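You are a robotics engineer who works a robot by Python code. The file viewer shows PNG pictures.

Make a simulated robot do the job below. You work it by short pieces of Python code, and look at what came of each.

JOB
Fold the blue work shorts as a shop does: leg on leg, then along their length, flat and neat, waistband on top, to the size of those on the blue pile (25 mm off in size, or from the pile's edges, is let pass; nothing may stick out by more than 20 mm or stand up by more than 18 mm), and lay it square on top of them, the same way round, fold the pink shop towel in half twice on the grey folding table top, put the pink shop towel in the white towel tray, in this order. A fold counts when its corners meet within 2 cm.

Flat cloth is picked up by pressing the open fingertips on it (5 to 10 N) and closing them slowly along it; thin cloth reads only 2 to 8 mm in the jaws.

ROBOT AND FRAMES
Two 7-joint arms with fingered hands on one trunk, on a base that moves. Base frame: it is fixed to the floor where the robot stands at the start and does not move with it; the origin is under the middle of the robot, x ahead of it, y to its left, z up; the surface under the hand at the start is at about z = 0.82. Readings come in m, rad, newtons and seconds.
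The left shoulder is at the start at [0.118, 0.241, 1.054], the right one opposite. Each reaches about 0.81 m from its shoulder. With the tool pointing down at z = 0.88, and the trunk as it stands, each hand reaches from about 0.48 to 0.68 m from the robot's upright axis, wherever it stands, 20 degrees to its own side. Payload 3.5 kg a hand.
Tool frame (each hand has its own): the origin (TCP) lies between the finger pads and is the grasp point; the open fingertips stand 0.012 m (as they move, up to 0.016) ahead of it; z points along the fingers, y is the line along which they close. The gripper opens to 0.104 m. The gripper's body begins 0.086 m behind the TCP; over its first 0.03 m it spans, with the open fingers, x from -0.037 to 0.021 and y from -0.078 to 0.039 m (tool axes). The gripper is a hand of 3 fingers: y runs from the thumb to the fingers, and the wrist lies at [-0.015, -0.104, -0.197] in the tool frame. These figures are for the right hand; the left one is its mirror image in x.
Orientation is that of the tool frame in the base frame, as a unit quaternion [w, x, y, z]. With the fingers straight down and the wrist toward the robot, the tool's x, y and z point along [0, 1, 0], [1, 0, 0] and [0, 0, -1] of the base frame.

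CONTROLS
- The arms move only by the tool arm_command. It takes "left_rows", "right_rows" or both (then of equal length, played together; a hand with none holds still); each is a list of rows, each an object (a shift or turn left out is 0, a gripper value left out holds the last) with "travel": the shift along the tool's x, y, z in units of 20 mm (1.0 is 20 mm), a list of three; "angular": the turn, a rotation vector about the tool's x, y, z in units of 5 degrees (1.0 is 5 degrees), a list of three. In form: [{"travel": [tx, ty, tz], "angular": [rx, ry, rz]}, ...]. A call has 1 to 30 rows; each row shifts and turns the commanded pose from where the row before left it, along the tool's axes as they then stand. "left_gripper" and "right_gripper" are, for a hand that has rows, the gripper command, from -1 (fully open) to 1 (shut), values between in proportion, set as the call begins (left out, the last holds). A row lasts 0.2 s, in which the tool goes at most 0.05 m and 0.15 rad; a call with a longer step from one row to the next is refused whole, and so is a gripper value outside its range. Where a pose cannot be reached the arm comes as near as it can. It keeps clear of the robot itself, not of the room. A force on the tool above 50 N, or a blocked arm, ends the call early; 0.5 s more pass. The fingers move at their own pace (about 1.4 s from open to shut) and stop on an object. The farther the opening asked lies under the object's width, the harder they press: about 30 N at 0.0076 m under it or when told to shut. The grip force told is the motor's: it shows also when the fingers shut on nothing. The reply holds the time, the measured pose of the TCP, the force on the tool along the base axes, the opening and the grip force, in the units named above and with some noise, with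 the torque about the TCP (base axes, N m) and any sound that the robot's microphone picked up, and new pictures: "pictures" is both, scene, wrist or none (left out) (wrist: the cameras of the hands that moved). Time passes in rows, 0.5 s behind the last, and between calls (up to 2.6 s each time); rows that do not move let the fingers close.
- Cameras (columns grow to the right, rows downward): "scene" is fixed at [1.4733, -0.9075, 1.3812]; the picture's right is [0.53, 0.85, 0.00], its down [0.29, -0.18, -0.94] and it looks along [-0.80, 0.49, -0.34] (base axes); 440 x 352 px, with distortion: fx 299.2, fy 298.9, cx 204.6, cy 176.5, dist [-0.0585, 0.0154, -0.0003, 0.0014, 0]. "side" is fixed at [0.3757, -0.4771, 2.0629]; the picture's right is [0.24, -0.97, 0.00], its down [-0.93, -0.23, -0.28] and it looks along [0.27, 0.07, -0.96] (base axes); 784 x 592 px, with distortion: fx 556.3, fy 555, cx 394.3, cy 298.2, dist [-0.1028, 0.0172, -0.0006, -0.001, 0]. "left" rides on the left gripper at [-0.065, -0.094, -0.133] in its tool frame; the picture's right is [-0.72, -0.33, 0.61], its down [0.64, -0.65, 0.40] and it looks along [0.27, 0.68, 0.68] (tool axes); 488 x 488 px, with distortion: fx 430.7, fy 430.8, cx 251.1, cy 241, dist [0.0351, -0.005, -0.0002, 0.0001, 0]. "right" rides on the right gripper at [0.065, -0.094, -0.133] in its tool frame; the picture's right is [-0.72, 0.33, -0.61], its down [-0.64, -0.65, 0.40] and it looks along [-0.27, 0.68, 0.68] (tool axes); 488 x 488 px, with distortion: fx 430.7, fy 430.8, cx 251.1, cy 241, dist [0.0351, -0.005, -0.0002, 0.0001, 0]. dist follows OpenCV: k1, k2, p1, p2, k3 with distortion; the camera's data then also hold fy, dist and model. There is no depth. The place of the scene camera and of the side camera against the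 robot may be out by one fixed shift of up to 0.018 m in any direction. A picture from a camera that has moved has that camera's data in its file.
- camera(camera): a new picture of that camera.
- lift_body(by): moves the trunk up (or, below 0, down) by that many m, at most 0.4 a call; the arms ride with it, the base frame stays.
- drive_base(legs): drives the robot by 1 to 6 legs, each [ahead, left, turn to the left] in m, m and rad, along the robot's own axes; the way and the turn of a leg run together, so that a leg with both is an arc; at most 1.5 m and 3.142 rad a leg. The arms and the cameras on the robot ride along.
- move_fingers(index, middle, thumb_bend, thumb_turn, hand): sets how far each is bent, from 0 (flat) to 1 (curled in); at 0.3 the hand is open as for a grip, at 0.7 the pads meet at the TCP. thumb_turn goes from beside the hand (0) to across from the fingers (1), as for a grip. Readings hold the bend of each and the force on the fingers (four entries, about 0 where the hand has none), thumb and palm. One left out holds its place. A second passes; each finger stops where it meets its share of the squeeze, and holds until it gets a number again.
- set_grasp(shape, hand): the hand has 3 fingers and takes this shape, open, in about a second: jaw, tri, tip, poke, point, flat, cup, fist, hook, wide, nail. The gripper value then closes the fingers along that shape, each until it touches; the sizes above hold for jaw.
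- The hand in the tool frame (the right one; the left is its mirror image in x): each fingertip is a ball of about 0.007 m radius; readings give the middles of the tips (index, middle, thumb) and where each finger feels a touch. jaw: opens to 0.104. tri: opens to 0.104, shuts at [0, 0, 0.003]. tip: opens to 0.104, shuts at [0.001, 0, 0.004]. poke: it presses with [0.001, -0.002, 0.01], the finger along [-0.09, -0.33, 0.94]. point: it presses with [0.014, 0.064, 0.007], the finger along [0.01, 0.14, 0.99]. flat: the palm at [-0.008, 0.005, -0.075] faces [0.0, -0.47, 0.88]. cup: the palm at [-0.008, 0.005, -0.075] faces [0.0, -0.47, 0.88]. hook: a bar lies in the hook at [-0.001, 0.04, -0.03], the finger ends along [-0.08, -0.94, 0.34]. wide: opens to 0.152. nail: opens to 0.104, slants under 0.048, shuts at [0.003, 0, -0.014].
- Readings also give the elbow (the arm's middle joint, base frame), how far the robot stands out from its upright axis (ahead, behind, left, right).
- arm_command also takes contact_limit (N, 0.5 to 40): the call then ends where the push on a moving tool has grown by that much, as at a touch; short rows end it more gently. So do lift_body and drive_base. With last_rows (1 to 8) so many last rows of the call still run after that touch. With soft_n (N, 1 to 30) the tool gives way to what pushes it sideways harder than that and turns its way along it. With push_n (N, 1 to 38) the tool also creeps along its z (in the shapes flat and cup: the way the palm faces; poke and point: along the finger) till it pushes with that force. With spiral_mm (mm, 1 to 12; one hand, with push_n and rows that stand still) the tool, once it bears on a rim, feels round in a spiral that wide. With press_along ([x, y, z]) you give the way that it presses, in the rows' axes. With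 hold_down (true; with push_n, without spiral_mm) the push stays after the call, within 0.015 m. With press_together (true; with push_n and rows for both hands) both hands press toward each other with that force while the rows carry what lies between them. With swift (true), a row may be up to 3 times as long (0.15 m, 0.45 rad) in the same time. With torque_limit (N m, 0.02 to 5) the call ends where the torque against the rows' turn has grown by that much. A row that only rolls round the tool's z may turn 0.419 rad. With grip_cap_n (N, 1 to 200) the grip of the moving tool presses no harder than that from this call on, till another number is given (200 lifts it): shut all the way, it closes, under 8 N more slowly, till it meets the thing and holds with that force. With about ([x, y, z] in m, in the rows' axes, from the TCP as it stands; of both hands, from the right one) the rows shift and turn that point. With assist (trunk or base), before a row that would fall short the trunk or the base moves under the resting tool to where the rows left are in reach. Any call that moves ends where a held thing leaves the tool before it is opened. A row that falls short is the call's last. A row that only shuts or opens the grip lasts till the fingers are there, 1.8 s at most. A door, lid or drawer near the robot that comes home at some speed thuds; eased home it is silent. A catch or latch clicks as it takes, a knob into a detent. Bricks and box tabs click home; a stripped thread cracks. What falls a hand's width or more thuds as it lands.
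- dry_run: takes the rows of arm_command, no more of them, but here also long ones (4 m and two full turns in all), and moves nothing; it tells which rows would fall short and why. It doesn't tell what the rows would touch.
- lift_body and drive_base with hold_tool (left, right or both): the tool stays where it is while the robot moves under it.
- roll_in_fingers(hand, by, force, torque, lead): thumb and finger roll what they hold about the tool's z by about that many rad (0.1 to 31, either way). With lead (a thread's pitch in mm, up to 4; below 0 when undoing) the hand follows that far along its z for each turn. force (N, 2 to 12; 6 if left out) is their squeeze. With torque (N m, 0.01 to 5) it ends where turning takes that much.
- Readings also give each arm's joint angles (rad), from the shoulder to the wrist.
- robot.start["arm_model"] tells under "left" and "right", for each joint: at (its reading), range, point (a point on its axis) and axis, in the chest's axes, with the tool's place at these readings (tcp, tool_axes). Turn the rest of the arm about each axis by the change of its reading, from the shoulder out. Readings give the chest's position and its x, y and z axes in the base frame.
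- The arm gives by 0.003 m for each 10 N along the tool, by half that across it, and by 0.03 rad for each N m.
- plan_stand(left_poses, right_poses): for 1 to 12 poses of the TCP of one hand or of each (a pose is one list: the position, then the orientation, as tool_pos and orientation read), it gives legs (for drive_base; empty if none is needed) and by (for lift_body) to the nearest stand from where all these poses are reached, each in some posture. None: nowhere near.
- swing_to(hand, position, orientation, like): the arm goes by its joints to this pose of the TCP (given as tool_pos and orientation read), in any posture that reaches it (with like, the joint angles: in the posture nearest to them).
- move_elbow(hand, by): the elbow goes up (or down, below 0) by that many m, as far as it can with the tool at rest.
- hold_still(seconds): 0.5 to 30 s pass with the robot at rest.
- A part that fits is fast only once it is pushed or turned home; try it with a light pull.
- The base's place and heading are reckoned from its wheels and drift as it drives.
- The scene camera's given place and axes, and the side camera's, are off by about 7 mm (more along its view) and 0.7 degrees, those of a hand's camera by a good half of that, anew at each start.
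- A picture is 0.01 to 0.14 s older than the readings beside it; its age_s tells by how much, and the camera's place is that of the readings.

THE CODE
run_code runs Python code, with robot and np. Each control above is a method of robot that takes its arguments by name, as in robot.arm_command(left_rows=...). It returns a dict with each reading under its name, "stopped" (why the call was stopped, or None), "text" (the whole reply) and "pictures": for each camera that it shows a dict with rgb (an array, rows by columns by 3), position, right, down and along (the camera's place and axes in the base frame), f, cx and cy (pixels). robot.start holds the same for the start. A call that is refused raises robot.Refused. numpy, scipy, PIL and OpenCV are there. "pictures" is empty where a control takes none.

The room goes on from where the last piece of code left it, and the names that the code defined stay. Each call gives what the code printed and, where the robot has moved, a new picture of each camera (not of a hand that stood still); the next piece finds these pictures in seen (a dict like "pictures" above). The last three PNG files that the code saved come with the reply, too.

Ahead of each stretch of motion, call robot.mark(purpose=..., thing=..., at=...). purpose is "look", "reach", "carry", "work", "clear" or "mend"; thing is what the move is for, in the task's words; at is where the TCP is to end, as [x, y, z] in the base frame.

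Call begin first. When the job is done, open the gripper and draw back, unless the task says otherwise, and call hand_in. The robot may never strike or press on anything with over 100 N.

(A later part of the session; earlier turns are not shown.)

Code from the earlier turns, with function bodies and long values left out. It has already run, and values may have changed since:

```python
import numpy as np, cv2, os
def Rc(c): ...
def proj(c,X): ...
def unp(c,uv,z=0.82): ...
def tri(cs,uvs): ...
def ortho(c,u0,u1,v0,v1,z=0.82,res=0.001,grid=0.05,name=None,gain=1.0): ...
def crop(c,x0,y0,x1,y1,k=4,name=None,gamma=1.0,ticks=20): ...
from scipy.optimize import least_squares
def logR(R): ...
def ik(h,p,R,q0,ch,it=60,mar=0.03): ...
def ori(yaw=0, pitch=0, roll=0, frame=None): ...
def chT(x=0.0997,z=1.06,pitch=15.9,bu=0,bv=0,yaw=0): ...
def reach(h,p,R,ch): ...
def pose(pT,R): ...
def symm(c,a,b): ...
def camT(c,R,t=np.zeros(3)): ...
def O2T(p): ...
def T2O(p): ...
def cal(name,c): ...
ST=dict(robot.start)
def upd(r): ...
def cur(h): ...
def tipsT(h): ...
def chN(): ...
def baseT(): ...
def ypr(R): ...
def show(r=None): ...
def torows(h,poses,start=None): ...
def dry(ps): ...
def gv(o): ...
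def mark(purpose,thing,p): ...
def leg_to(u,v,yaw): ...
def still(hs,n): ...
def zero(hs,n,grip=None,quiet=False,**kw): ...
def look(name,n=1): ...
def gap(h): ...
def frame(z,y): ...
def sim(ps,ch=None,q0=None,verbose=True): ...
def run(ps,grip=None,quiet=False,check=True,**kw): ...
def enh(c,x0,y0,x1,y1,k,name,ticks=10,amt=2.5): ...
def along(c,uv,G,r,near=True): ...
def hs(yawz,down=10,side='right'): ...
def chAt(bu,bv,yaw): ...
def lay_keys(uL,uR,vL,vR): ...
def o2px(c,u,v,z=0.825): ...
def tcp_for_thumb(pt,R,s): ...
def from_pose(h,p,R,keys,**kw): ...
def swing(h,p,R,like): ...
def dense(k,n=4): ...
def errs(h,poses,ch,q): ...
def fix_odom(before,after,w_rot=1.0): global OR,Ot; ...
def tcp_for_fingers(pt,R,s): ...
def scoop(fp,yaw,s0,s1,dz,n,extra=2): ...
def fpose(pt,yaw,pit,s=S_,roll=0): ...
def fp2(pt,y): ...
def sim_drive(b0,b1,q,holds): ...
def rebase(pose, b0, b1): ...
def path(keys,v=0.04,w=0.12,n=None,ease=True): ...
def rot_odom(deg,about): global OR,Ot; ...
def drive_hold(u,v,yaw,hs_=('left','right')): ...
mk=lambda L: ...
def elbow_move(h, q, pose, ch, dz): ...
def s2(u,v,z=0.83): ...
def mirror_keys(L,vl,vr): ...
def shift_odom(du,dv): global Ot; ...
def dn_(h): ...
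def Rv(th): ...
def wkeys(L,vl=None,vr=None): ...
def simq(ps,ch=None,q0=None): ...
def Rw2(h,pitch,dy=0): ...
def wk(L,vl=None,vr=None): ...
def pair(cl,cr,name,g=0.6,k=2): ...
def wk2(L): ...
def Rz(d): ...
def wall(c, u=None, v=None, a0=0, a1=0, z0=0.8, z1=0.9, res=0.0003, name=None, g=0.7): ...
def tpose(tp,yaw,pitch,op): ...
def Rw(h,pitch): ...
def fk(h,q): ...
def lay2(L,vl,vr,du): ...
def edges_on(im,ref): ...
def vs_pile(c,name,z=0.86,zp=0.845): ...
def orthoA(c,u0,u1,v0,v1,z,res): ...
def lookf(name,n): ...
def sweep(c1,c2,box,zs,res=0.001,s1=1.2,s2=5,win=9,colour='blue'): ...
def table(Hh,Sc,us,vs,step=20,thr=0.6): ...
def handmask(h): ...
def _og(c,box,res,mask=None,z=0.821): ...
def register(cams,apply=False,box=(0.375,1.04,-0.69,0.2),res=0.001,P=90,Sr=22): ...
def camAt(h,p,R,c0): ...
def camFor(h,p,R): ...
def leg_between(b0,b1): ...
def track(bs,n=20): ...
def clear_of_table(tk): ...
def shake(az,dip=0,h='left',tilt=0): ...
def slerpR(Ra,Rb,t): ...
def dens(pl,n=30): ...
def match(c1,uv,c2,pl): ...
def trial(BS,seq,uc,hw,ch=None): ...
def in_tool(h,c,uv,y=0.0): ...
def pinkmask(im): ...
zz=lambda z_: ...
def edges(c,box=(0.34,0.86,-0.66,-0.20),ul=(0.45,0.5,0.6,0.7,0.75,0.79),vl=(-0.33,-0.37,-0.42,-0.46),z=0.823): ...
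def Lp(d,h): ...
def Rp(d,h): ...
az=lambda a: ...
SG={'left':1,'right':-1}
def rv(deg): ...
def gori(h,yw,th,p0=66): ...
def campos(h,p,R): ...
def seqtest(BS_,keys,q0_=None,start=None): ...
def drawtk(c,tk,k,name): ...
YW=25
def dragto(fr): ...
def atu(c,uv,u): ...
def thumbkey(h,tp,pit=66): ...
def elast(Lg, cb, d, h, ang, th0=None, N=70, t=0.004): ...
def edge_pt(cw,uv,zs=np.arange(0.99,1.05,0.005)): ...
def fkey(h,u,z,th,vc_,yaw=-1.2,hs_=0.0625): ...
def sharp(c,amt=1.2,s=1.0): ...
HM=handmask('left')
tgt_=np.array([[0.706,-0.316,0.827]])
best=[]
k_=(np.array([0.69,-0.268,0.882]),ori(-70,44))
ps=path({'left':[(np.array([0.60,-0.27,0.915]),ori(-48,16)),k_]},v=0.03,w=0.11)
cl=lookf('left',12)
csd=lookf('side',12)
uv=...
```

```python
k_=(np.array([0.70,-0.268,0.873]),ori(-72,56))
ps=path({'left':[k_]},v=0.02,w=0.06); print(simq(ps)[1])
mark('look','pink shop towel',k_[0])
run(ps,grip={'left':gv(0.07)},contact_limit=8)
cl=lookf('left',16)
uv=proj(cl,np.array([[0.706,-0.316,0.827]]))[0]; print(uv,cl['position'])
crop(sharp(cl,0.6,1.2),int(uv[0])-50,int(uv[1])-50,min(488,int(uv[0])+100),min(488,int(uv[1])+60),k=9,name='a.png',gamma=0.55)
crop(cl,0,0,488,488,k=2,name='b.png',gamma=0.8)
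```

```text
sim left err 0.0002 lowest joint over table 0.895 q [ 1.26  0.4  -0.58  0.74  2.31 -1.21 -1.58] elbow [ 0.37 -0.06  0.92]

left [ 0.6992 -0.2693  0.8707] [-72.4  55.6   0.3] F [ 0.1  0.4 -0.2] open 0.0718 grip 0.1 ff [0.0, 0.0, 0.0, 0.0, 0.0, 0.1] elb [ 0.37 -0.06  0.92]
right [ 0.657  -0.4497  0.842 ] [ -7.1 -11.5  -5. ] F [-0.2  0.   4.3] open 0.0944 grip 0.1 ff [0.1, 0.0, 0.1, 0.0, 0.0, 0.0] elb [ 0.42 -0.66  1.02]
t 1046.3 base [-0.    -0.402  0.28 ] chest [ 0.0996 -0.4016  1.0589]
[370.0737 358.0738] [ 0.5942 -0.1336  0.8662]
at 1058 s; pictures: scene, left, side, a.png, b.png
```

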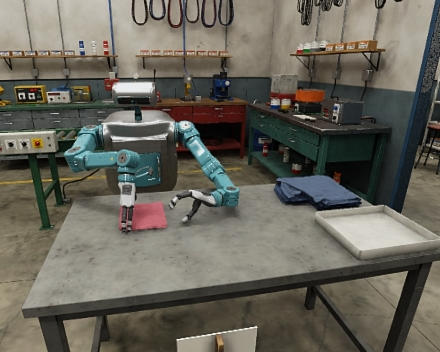

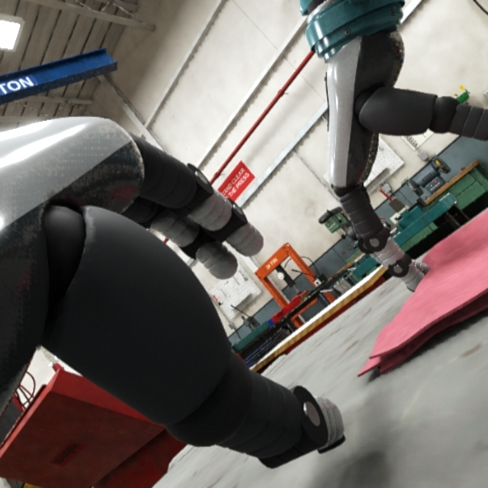

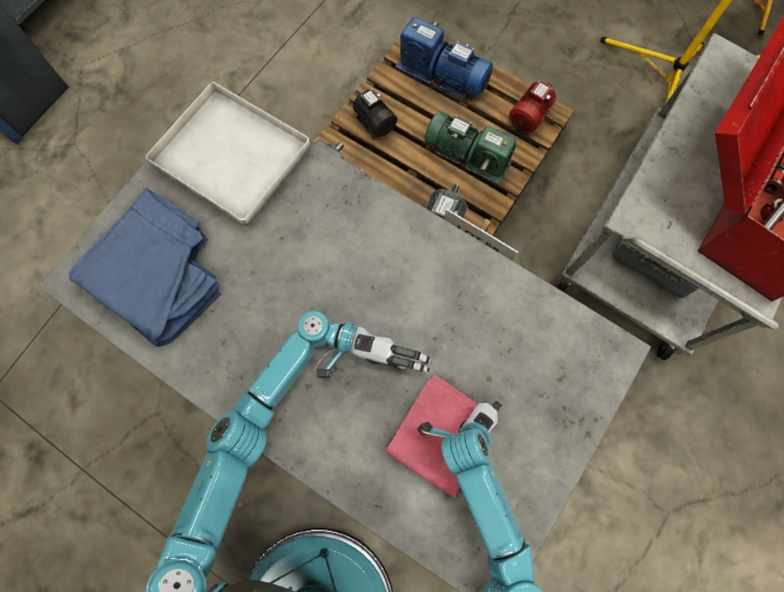

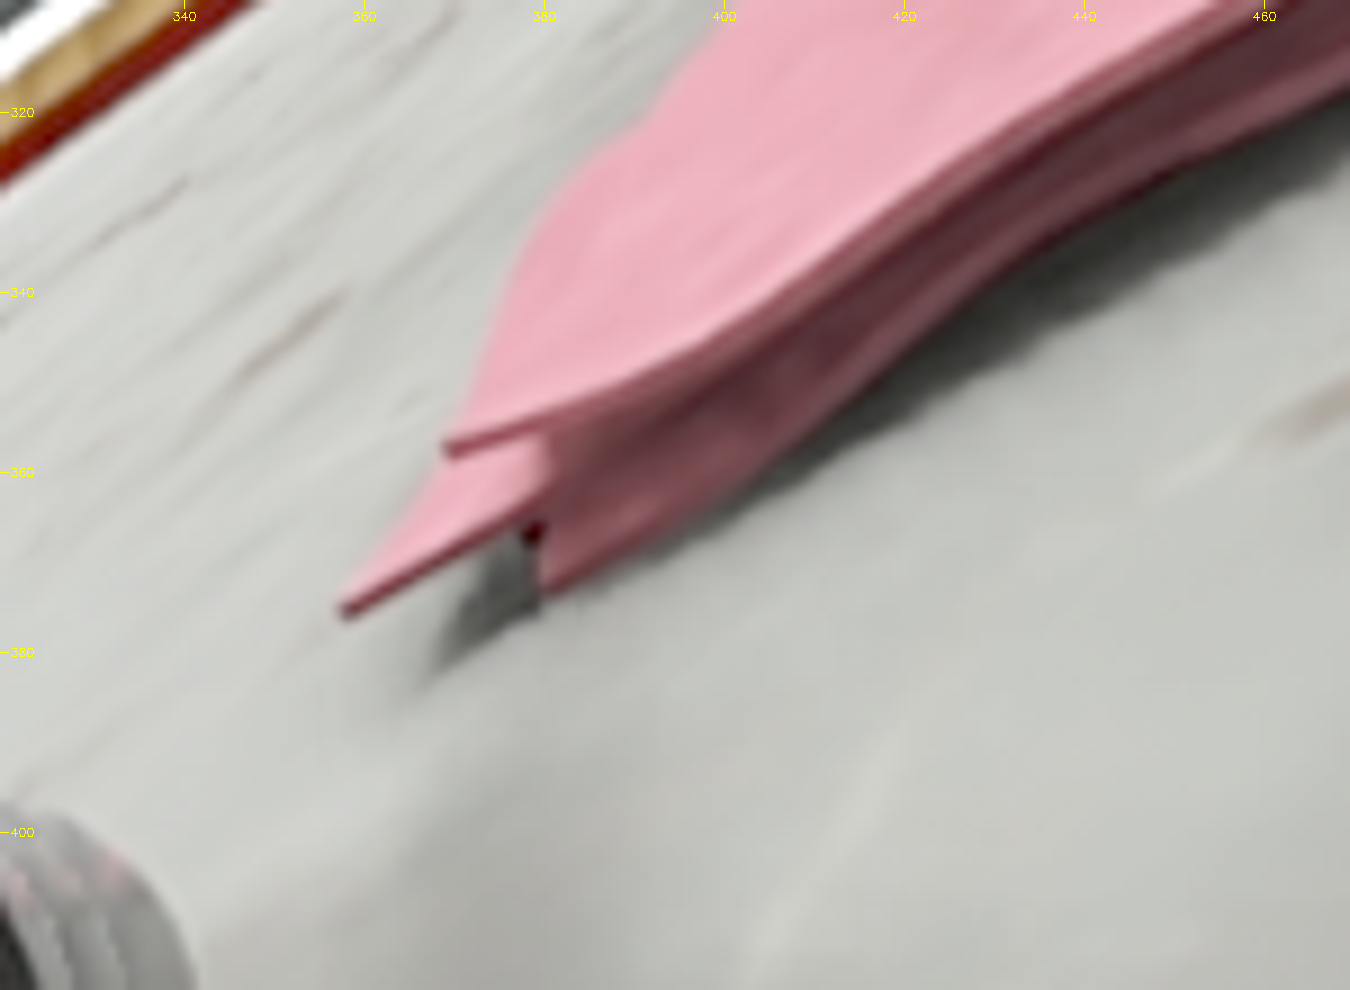

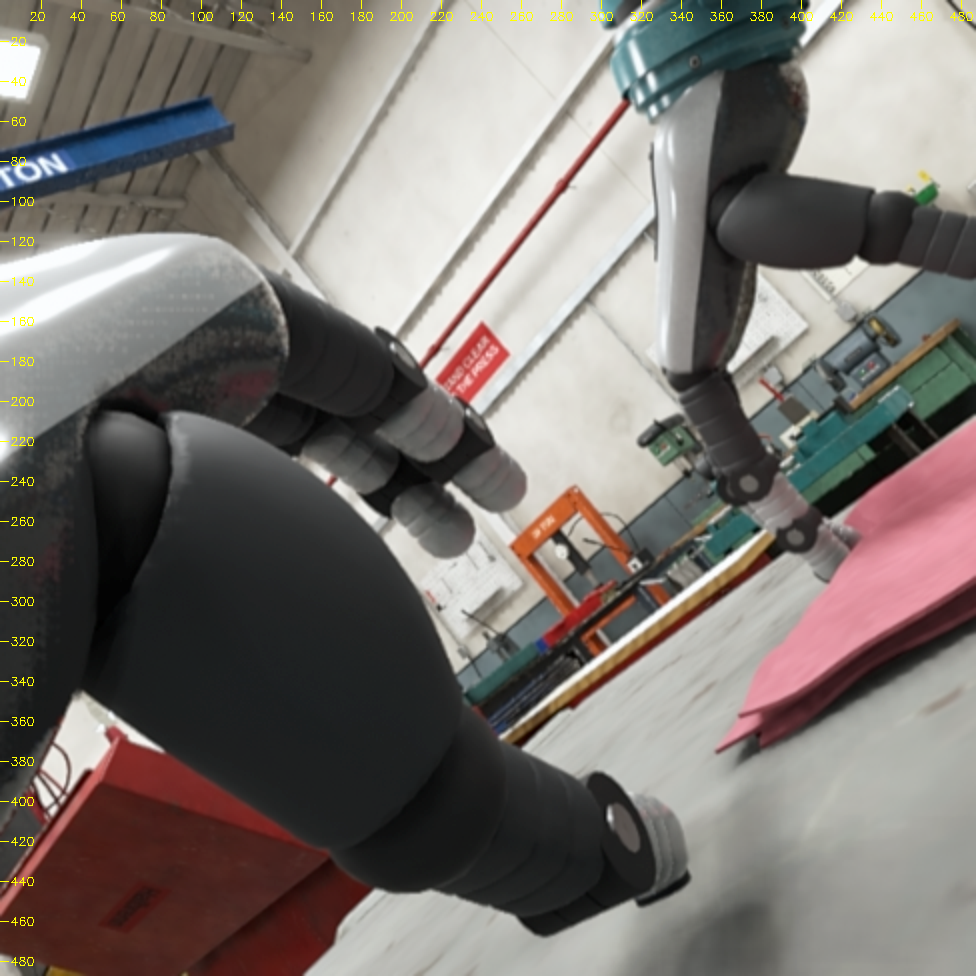

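```python
PX={'A':(369,357.5),'B':(357.3,375.7),'C':(379.7,373.8),'D':(377.2,368.0),'Bsh':(367,383)}
# shift the camera so that B's shadow corner and the corners A, B agree with the top camera
def resid(w):
    c2=dict(cl); c2['position']=np.array(cl['position'])+w[:3]
    P_=np.array([[0.701,-0.3135,w[3]],[0.7135,-0.3168,w[4]],[0.7125,-0.3163,0.821]])
    return np.r_[(proj(c2,P_)-np.array([PX['A'],PX['B'],PX['Bsh']])).ravel(),w[:3]*100]
sl=least_squares(resid,[0,0,0,0.83,0.826]); print(sl.x.round(4),resid(sl.x).round(2))
c2=dict(cl); c2['position']=np.array(cl['position'])+sl.x[:3]
for nm in 'CD': print(nm,[unp(c2,np.array([PX[nm]]),z_)[0].round(4).tolist() for z_ in (0.821,0.8215,0.822,0.823)])
A_c=np.array([0.701,-0.3135,sl.x[3]]);B_c=np.array([0.7135,-0.3168,sl.x[4]])
for z_ in (0.821,0.8215,0.822):
    C_c=unp(c2,np.array([PX['C']]),z_)[0];D_c=unp(c2,np.array([PX['D']]),z_)[0]
    print(z_,{k:round(float(np.linalg.norm(a-b)),4) for k,(a,b) in dict(AB=(A_c,B_c),AC=(A_c,C_c),AD=(A_c,D_c),BC=(B_c,C_c),BD=(B_c,D_c),CD=(C_c,D_c)).items()})
```

```text
[-0.0004 -0.0058  0.0015  0.8307  0.8259] [-0.33  0.27  0.87 -0.7  -0.51  0.41 -0.04 -0.58  0.15]
C [[0.7054, -0.3192, 0.821], [0.7042, -0.3173, 0.8215], [0.703, -0.3154, 0.822], [0.7006, -0.3115, 0.823]]
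D [[0.7113, -0.3303, 0.821], [0.7101, -0.3283, 0.8215], [0.7088, -0.3263, 0.822], [0.7063, -0.3222, 0.823]]
0.821 {'AB': 0.0138, 'AC': 0.0121, 'AD': 0.022, 'BC': 0.0098, 'BD': 0.0146, 'CD': 0.0126}
0.8215 {'AB': 0.0138, 'AC': 0.0104, 'AD': 0.0196, 'BC': 0.0103, 'BD': 0.0128, 'CD': 0.0125}
0.822 {'AB': 0.0138, 'AC': 0.0091, 'AD': 0.0173, 'BC': 0.0113, 'BD': 0.0113, 'CD': 0.0123}
at 1058 s; pictures: none, as the robot has not moved
```

```python
BS2=(-0.18,-0.404,0.28)
PV={'left':-0.341,'right':-0.472}
HOV={h:fpose((0.562,PV[h],0.89),-SG[h]*YW,-8) for h in SG}
pL,RL=cur('left');pR,RR=cur('right')
eL=rebase(HOV['left'],BS2,baseT()); eR=rebase(HOV['right'],BS2,baseT())
KK={'left':[(pL+[0,0.003,0.02],ori(-70,48)),(np.array([0.69,-0.285,0.91]),ori(-48,20)),eL],
    'right':[(pR+zz(0.012),RR),(pR+[0.012,-0.015,0.04],slerpR(RR,eR[1],0.4)),eR]}
ps=path(KK,v=0.02,w=0.11); print(len(ps['left']),simq(ps)[1])
mark('reach','pink shop towel',HOV['left'][0])
run(ps,grip={'left':-1,'right':-1})
r=upd(robot.drive_base(legs=[leg_to(*BS2)])); show(r)
cl=lookf('left',4);cr=lookf('right',4)
o=register({'left':cl,'right':cr},P=60,Sr=16)
csd=lookf('side',10);ortho(csd,0.45,0.78,-0.58,-0.24,z=0.828,res=0.0004,name='a.png')
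edges(csd,ul=(0.6,0.65,0.68,0.695),vl=(-0.33,-0.35,-0.37,-0.39,-0.42,-0.45,-0.48),z=0.828)
pair(cl,cr,'b.png',g=0.8)
```

```text
14 sim left err 0.0001 lowest joint over table 0.903 q [ 1.85  0.31 -1.36  1.11  1.31 -1.29  0.36] elbow [ 0.41 -0.09  1.06]
sim right err 0.0003 lowest joint over table 1.022 q [ 1.76  0.32 -1.18  1.14  1.17 -1.38  0.33] elbow [ 0.42 -0.71  1.04]

left [ 0.6892 -0.3128  0.9038] [-24.8  -7.9  -0.1] F [ 0.6 -0.3 -0.5] open 0.0971 grip 0.0 ff [0.1, 0.0, 0.0, 0.0, 0.0, 0.0] elb [ 0.41 -0.09  1.06]
right [ 0.6886 -0.4942  0.9012] [25.1 -8.5  0.3] F [-0.1 -1.   0.3] open 0.0943 grip 0.0 ff [0.1, 0.1, 0.0, 0.0, 0.1, 0.0] elb [ 0.41 -0.7   1.04]
t 1062.7 base [-0.    -0.402  0.28 ] chest [ 0.1    -0.4015  1.0586]
left [ 0.513  -0.3163  0.9037] [-24.8  -7.9  -0.1] F [ 0.  -0.3 -0.8] open 0.0971 grip 0.1 ff [0.1, 0.1, 0.0, 0.0, 0.1, 0.0] elb [ 0.24 -0.1   1.06]
right [ 0.511  -0.4992  0.9027] [25.  -8.4  0.2] F [ 0.  -0.1 -0.2] open 0.0943 grip 0.0 ff [0.0, 0.0, 0.0, 0.0, 0.0, 0.0] elb [ 0.24 -0.71  1.04]
t 1064.9 base [-0.179 -0.412  0.28 ] chest [-0.0778 -0.4057  1.0591]
left 4 at [ 0.915 -0.442] shift [0.004 0.   ] sd [0.0007 0.    ]
right 10 at [ 0.859 -0.364] shift [0.    0.003] sd [0.0006 0.0005]
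centre [ 0.875 -0.386] du,dv [0.0013 0.0024] rot deg 0.48
u 0.6 v from -0.3165 to -0.4935 w 0.177
u 0.65 v from -0.3145 to -0.4915 w 0.177
u 0.68 v from -0.314 to -0.49 w 0.176
u 0.695 v from -0.314 to -0.4895 w 0.1755
v -0.33 u from 0.5885 to 0.713 l 0.1245
v -0.35 u from 0.514 to 0.714 l 0.2
v -0.37 u from 0.514 to 0.713 l 0.199
v -0.39 u from 0.5135 to 0.712 l 0.1985
v -0.42 u from 0.5135 to 0.712 l 0.1985
v -0.45 u from 0.514 to 0.711 l 0.197
v -0.48 u from 0.515 to 0.7115 l 0.1965
at 1079 s; pictures: scene, right, left, side, a.png, b.png
```

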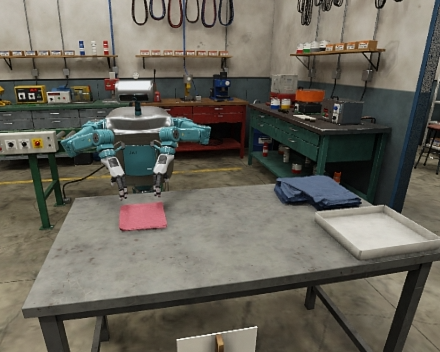

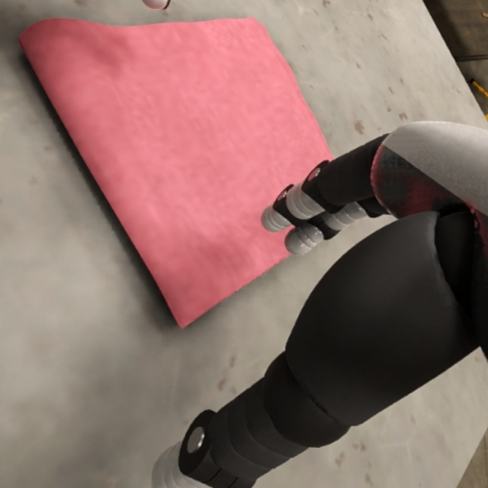

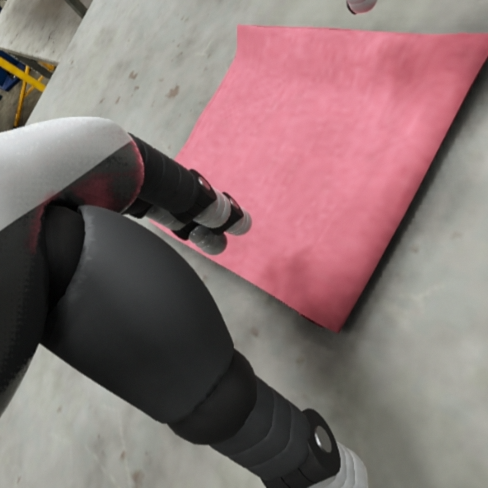

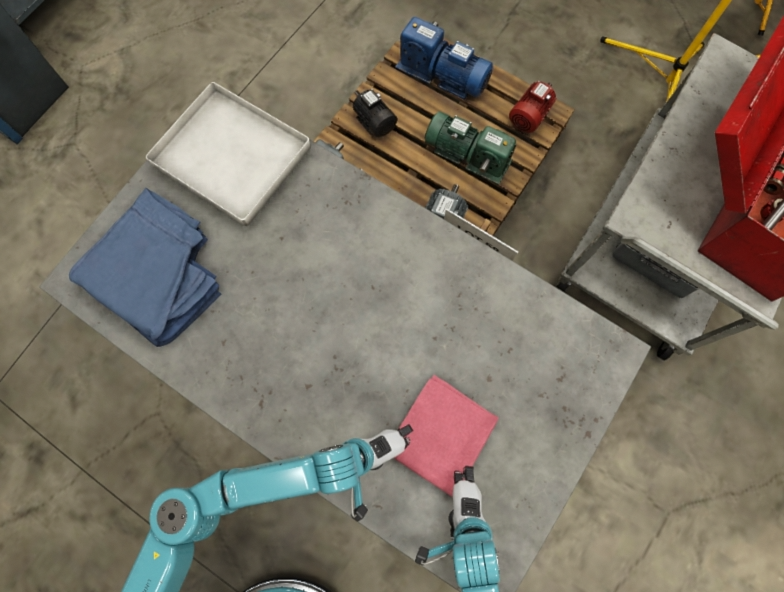

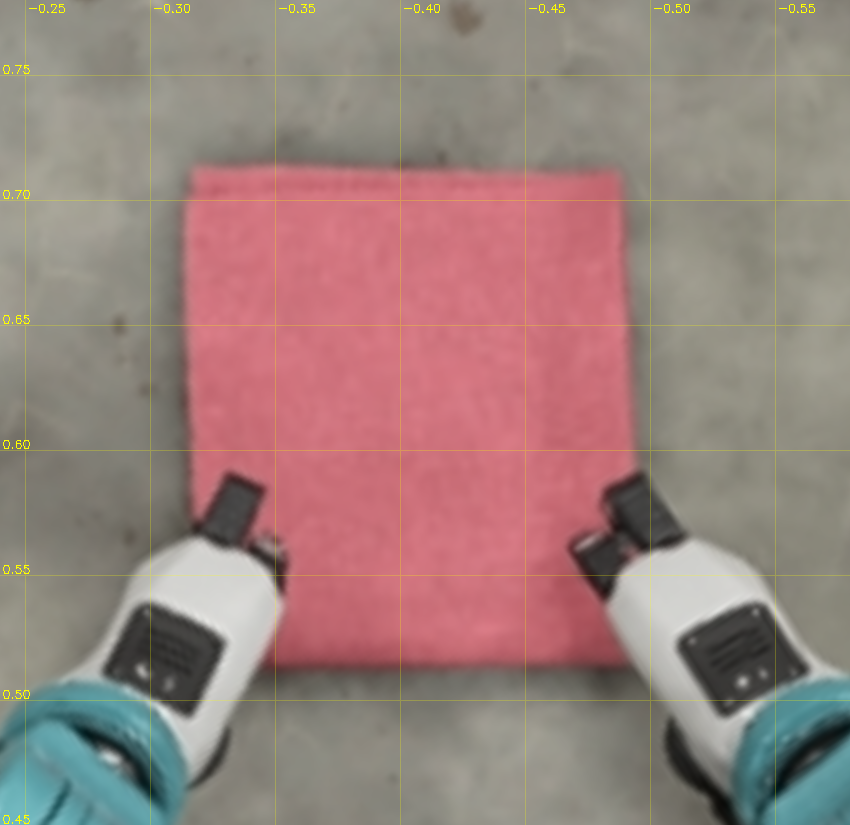

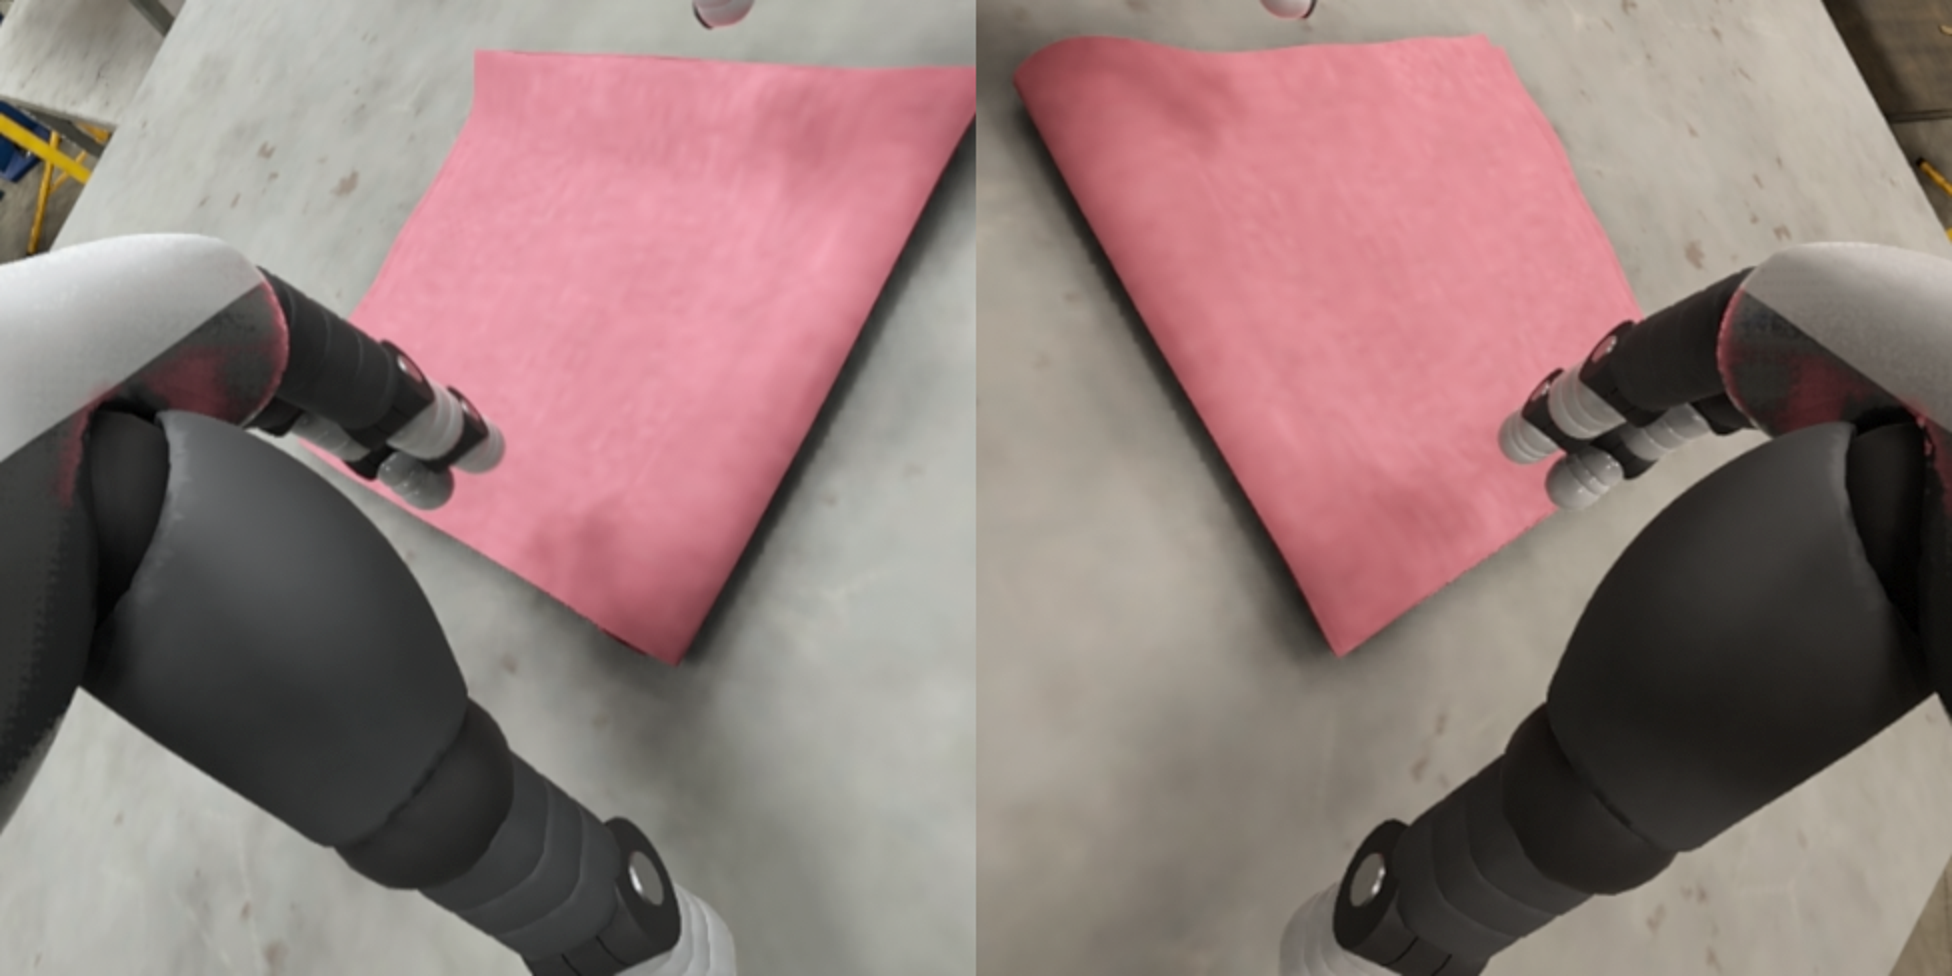

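```python
shift_odom(0.0015,0.002)
FOLDED_SIDE=csd
cs=lookf('scene',6)
crop(csd,135,70,325,235,k=5,name='a.png',ticks=10); crop(cs,305,190,440,275,k=8,name='b.png',ticks=10)
print(ST['stands out'],ST['trunk travel left (down, up)'])
for uv in ((65,88),(17,142),(0,125),(20,35)): print(uv,unp(csd,np.array([uv]),0.0)[0].round(2))
BT=(0.115,0.41,0)
for yw_ in (18,25):
  for th in (0,10,20,30):
    for zt in (1.0,):
        umax=None
        for u_ in np.arange(0.9,1.05,0.005):
            q,n,j=ik('left',np.array([u_,0.41+0.065,zt]),gori('left',yw_,th),[1.5,0.3,-1.0,0.8,1.2,-1.0,0.5],chAt(*BT),it=100,mar=0.03)
            if n<5e-4: umax=(round(u_,3),q.round(2).tolist(),j[3].round(2).tolist())
        print(yw_,th,umax)
```

```text
[0.771, 0.24, 0.378, 0.383] [-0.153, 0.601]
(65, 88) [1.01 1.78 0.  ]
(17, 142) [0.68 1.77 0.  ]
(0, 125) [0.7  1.91 0.  ]
(20, 35) [1.11 2.21 0.  ]
18 0 (np.float64(1.005), [1.55, -0.08, -0.44, 0.41, -0.03, 0.16, 0.44], [0.52, 0.61, 0.99])
18 10 (np.float64(1.01), [1.7, -0.03, -0.96, 0.32, 0.39, 0.02, 0.61], [0.53, 0.62, 1.03])
18 20 (np.float64(1.005), [1.8, -0.05, -1.11, 0.26, 1.27, -0.17, -0.06], [0.53, 0.61, 1.05])
18 30 (np.float64(0.99), [1.83, -0.03, -1.03, 0.33, 1.07, -0.42, 0.14], [0.53, 0.62, 1.06])
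25 0 (np.float64(1.0), [1.69, -0.0, -1.22, 0.25, 0.62, 0.36, 0.59], [0.53, 0.62, 1.02])
25 10 (np.float64(1.0), [1.81, 0.07, -1.68, 0.4, 1.06, 0.18, 0.68], [0.53, 0.64, 1.04])
25 20 (np.float64(0.995), [1.74, 0.04, -0.99, 0.39, 1.61, -0.24, -0.46], [0.53, 0.64, 1.04])
25 30 (np.float64(0.985), [1.84, -0.05, -0.85, 0.2, 1.44, -0.44, -0.38], [0.53, 0.62, 1.07])
at 1084 s; pictures: a.png, b.png
```

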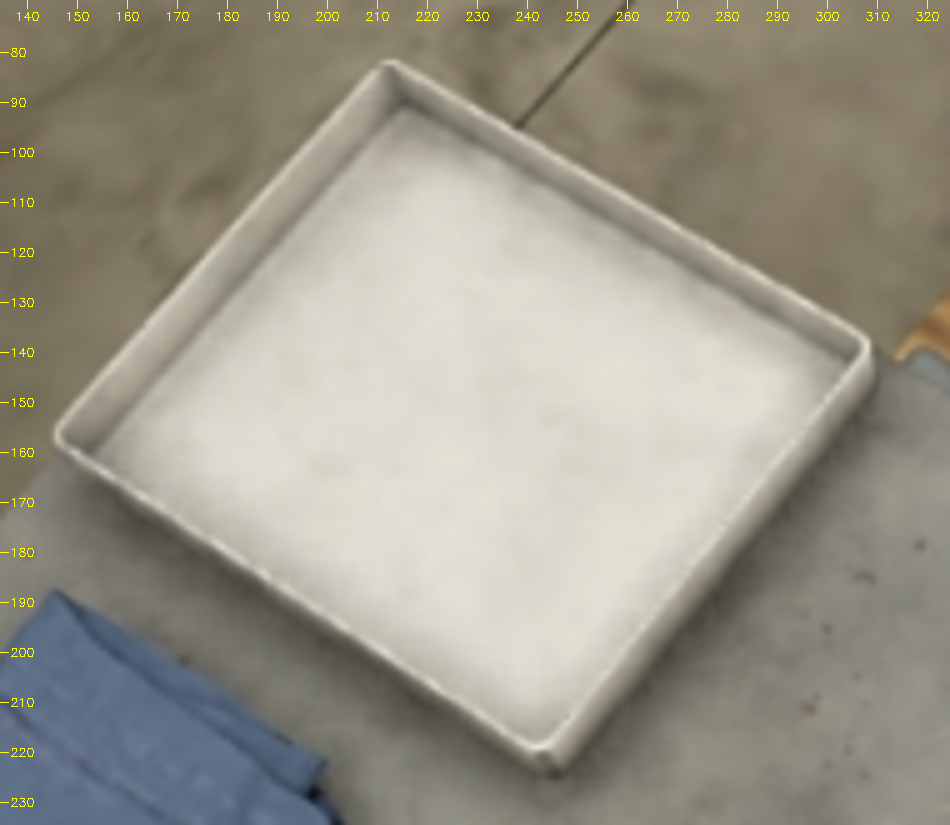

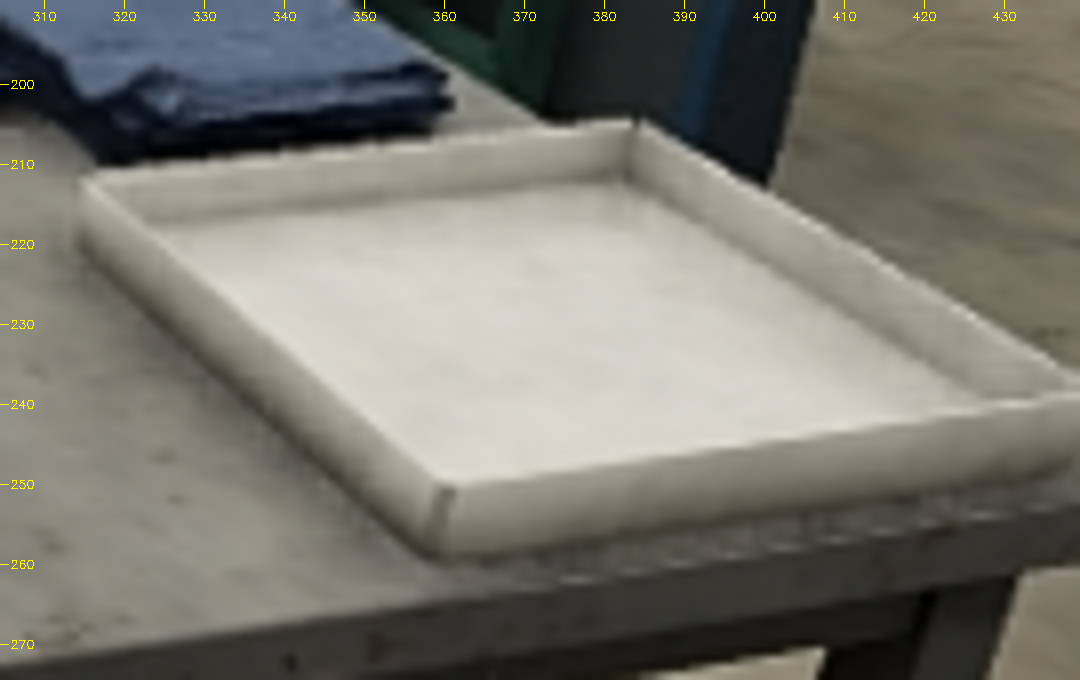

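```python
for nm,a,b in (('NR',(243,219.5),(315.3,211.3)),('NL',(146,156.5),(384,204.3)),('FR',(308,138.5),(360,250)),('NLfloor',(153.5,160.5),(382.5,212))):
    print(nm,tri([csd,cs],[a,b]))
for nm,a,z_ in (('FL',(212,82),0.856),('FLfloor',(215.5,91.5),0.825),('FRfloor',(304,142),0.825),('NR',(243,219.5),0.856),('NL',(146,156.5),0.856),('FR',(308,138.5),0.856)): print(nm,unp(csd,np.array([a]),z_)[0].round(4))
TRAY0=csd
PRS={'left':np.array([0.561,-0.342,0.836]),'right':np.array([0.562,-0.469,0.836])}
ps=path({h:[fpose(PRS[h]+zz(0.022),-SG[h]*YW,-8),fpose(PRS[h],-SG[h]*YW,-8)] for h in SG},v=0.016)
mark('reach','pink shop towel',ps['left'][-1][0])
run(ps,quiet=True)
mark('carry','pink shop towel',fpose((0.374,-0.342,0.83),-YW,-8)[0])
zero(['left','right'],5,push_n=5,press_along=dn_('left'),hold_down=True)
print(tipsT('left'),tipsT('right'))
cl=look('left',2);cr=look('right',2);pair(cl,cr,'b.png',g=0.8)
csd=lookf('side',6);ortho(csd,0.45,0.78,-0.58,-0.24,z=0.828,res=0.0004,name='a.png')
```

```text
NR (array([0.7661, 0.2538, 0.8599]), [0.0005, 0.0005])
NL (array([0.7658, 0.5671, 0.8603]), [0.0009, 0.0009])
FR (array([1.0286, 0.2558, 0.8568]), [0.0008, 0.0008])
NLfloor (array([0.7732, 0.5632, 0.83  ]), [0.0009, 0.0009])
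FL [1.0291 0.5709 0.856 ]
FLfloor [1.0239 0.5663 0.825 ]
FRfloor [1.0287 0.2747 0.825 ]
NR [0.7667 0.2552 0.856 ]
NL [0.7663 0.5694 0.856 ]
FR [1.0294 0.257  0.856 ]
left [ 0.5069 -0.319   0.8441] [-24.9  -7.3  -0.1] F [-0.8  0.2  4. ] open 0.0971 grip 0.1 ff [0.0, 0.0, 0.0, 0.1, 0.0, 0.1] elb [ 0.23 -0.09  1.03]
right [ 0.5085 -0.493   0.8415] [24.9 -7.5 -0.2] F [-0.3 -0.6  4.1] open 0.0947 grip 0.1 ff [0.1, 0.0, 0.1, 0.1, 0.0, 0.1] elb [ 0.24 -0.72  1.  ]
t 1088.8 base [-0.177 -0.403  0.337] chest [-0.0779 -0.4024  1.0592]
[[ 0.5554 -0.3485  0.8339]
 [ 0.5648 -0.3331  0.8329]
 [ 0.4531 -0.2939  0.8503]] [[ 0.558  -0.4618  0.8327]
 [ 0.5654 -0.4781  0.8294]
 [ 0.4554 -0.5177  0.8491]]
at 1097 s; pictures: scene, right, left, side, b.png, a.png
```

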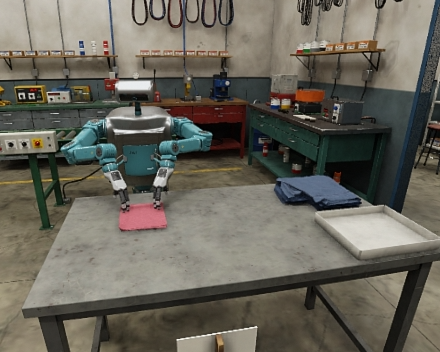

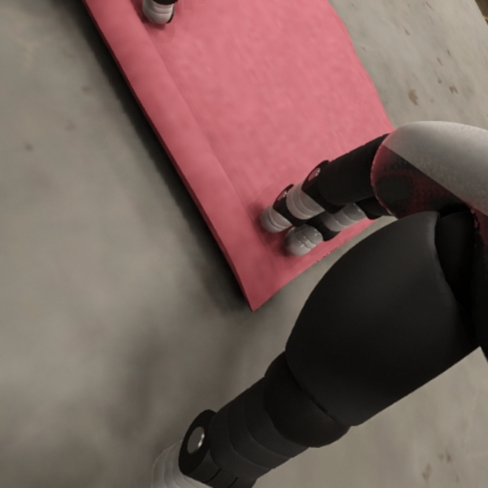

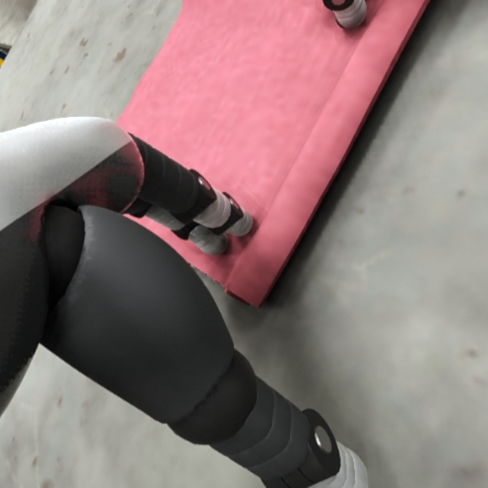

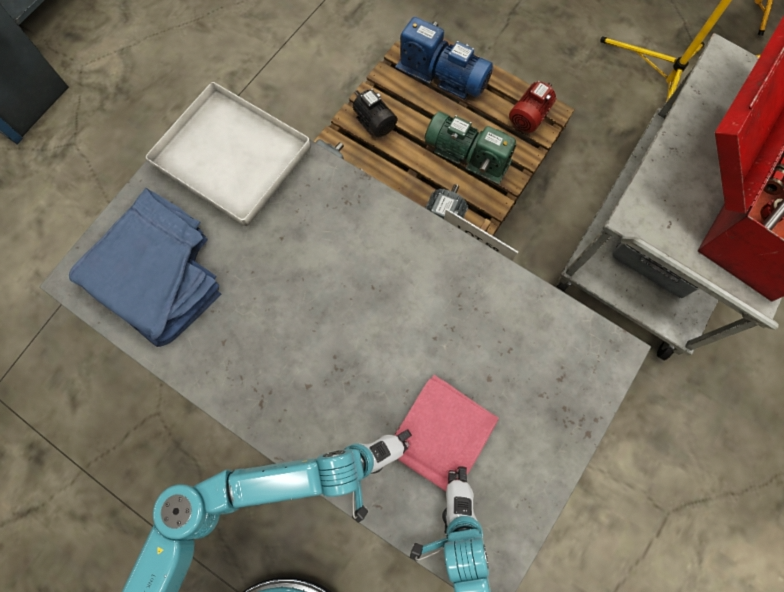

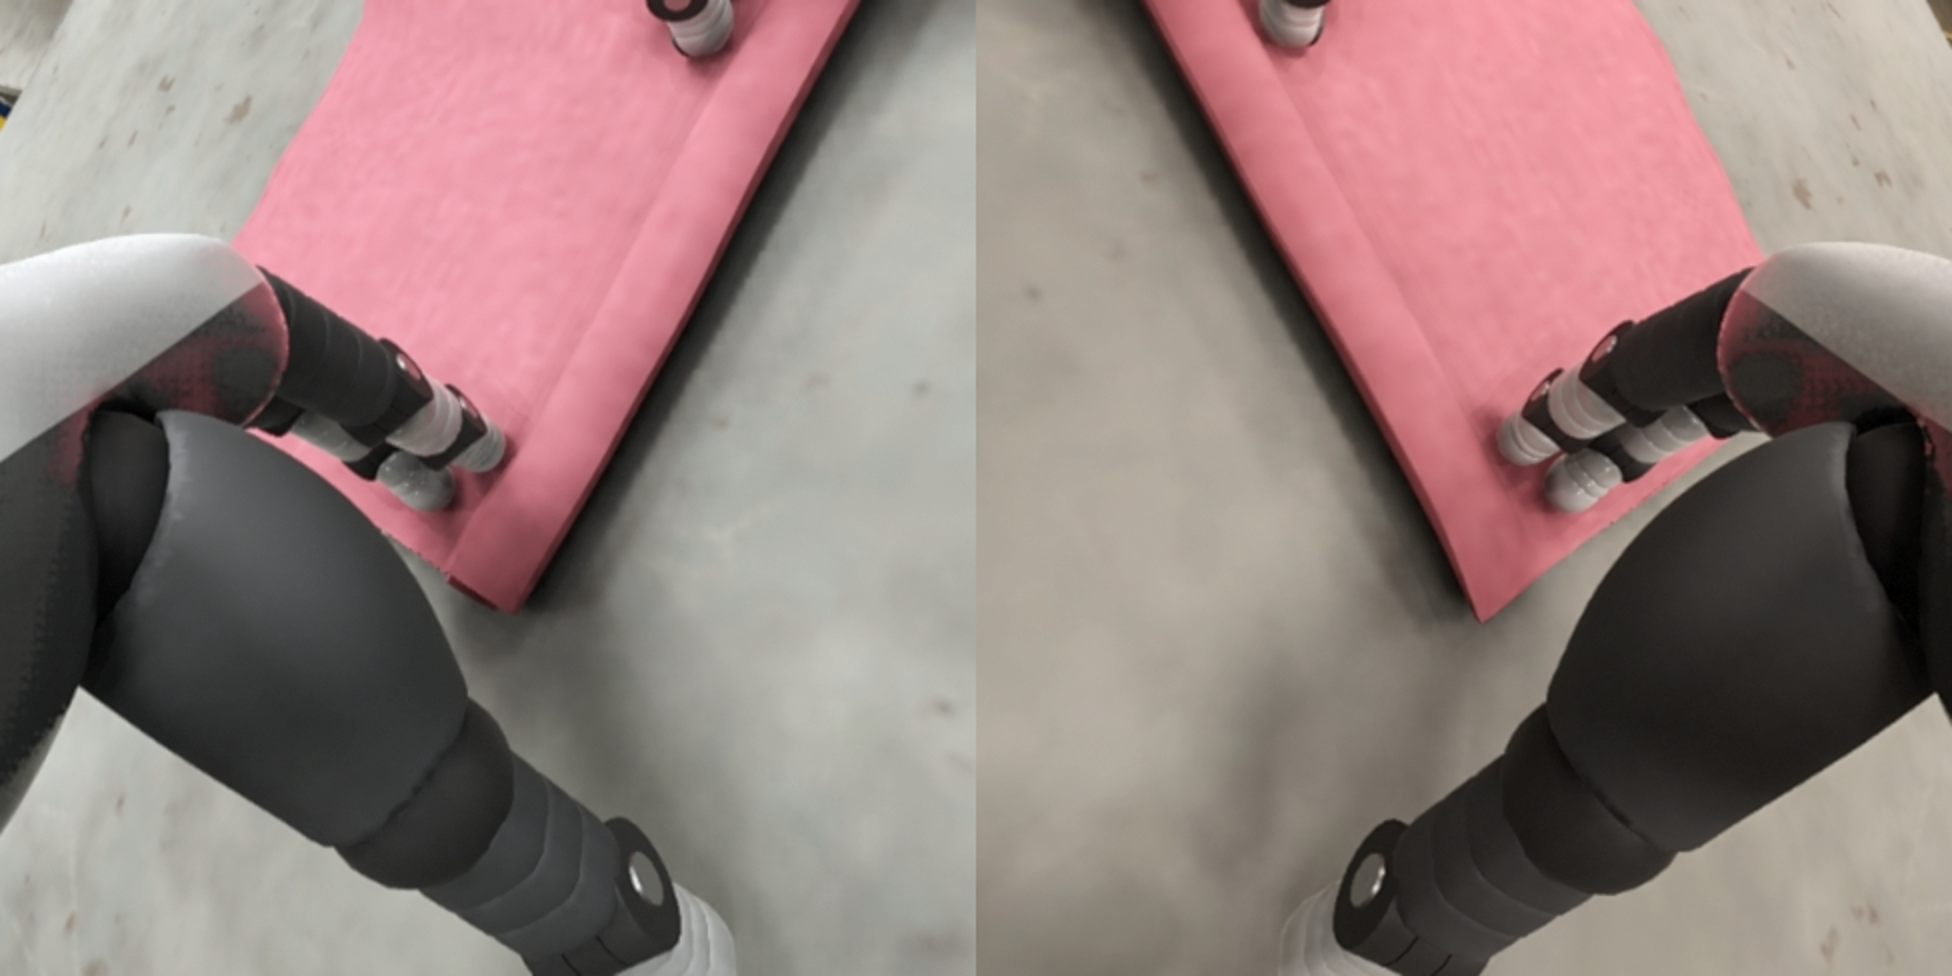

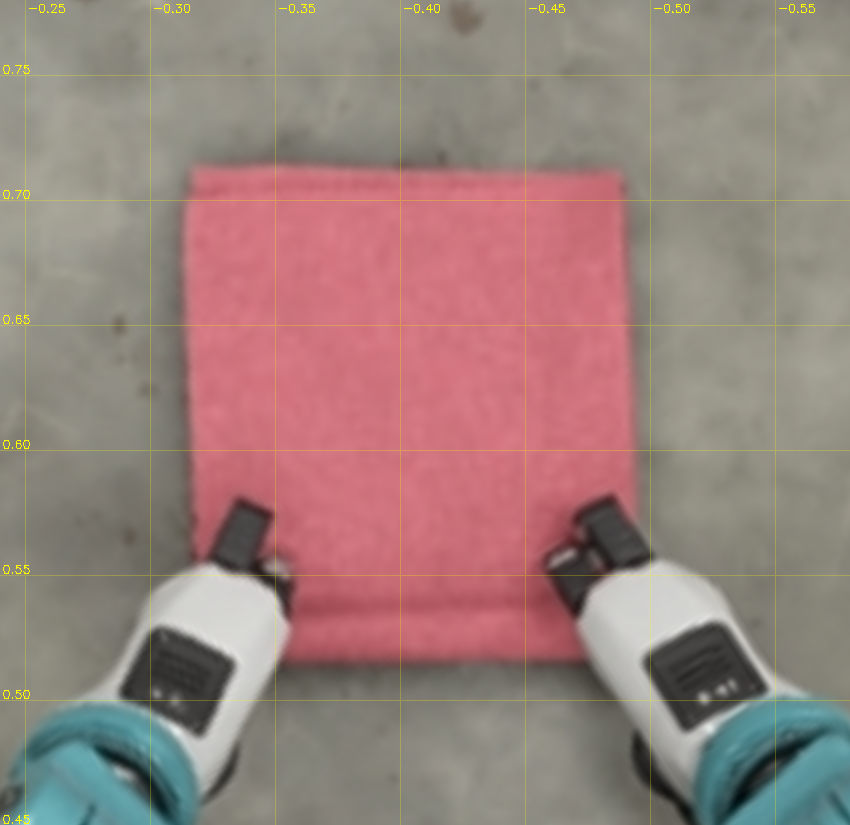

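```python
P0_={h:cur(h) for h in SG}
def dragu(d): return {h:[(np.r_[P0_[h][0][0]-d,P0_[h][0][1],cur(h)[0][2]],P0_[h][1])] for h in SG}
run(path(dragu(0.04),v=0.011),push_n=5,press_along=dn_('left'),hold_down=True)
print(tipsT('left'),tipsT('right'))
cl=look('left',2);cr=look('right',2);pair(cl,cr,'b.png',g=0.8)
csd=lookf('side',6);ortho(csd,0.41,0.74,-0.58,-0.24,z=0.828,res=0.0004,name='a.png')
```

```text
left [ 0.4693 -0.3184  0.8441] [-24.8  -7.1   0.1] F [ 1.1 -0.4  5.3] open 0.0971 grip 0.2 ff [0.1, 0.0, 0.1, 0.0, 0.0, 0.1] elb [ 0.23 -0.06  1.02]
right [ 0.4688 -0.494   0.8412] [24.8 -7.2 -0.3] F [0.2 0.7 4.6] open 0.0947 grip 0.0 ff [0.0, 0.1, 0.0, 0.0, 0.0, 0.1] elb [ 0.22 -0.74  0.99]
t 1101.2 base [-0.177 -0.403  0.337] chest [-0.0776 -0.4024  1.0591]
[[ 0.5178 -0.3479  0.834 ]
 [ 0.5272 -0.3326  0.8331]
 [ 0.4154 -0.2934  0.8501]] [[ 0.5183 -0.4629  0.8326]
 [ 0.5258 -0.4792  0.8294]
 [ 0.4156 -0.5186  0.8485]]
at 1109 s; pictures: scene, right, left, side, b.png, a.png
```

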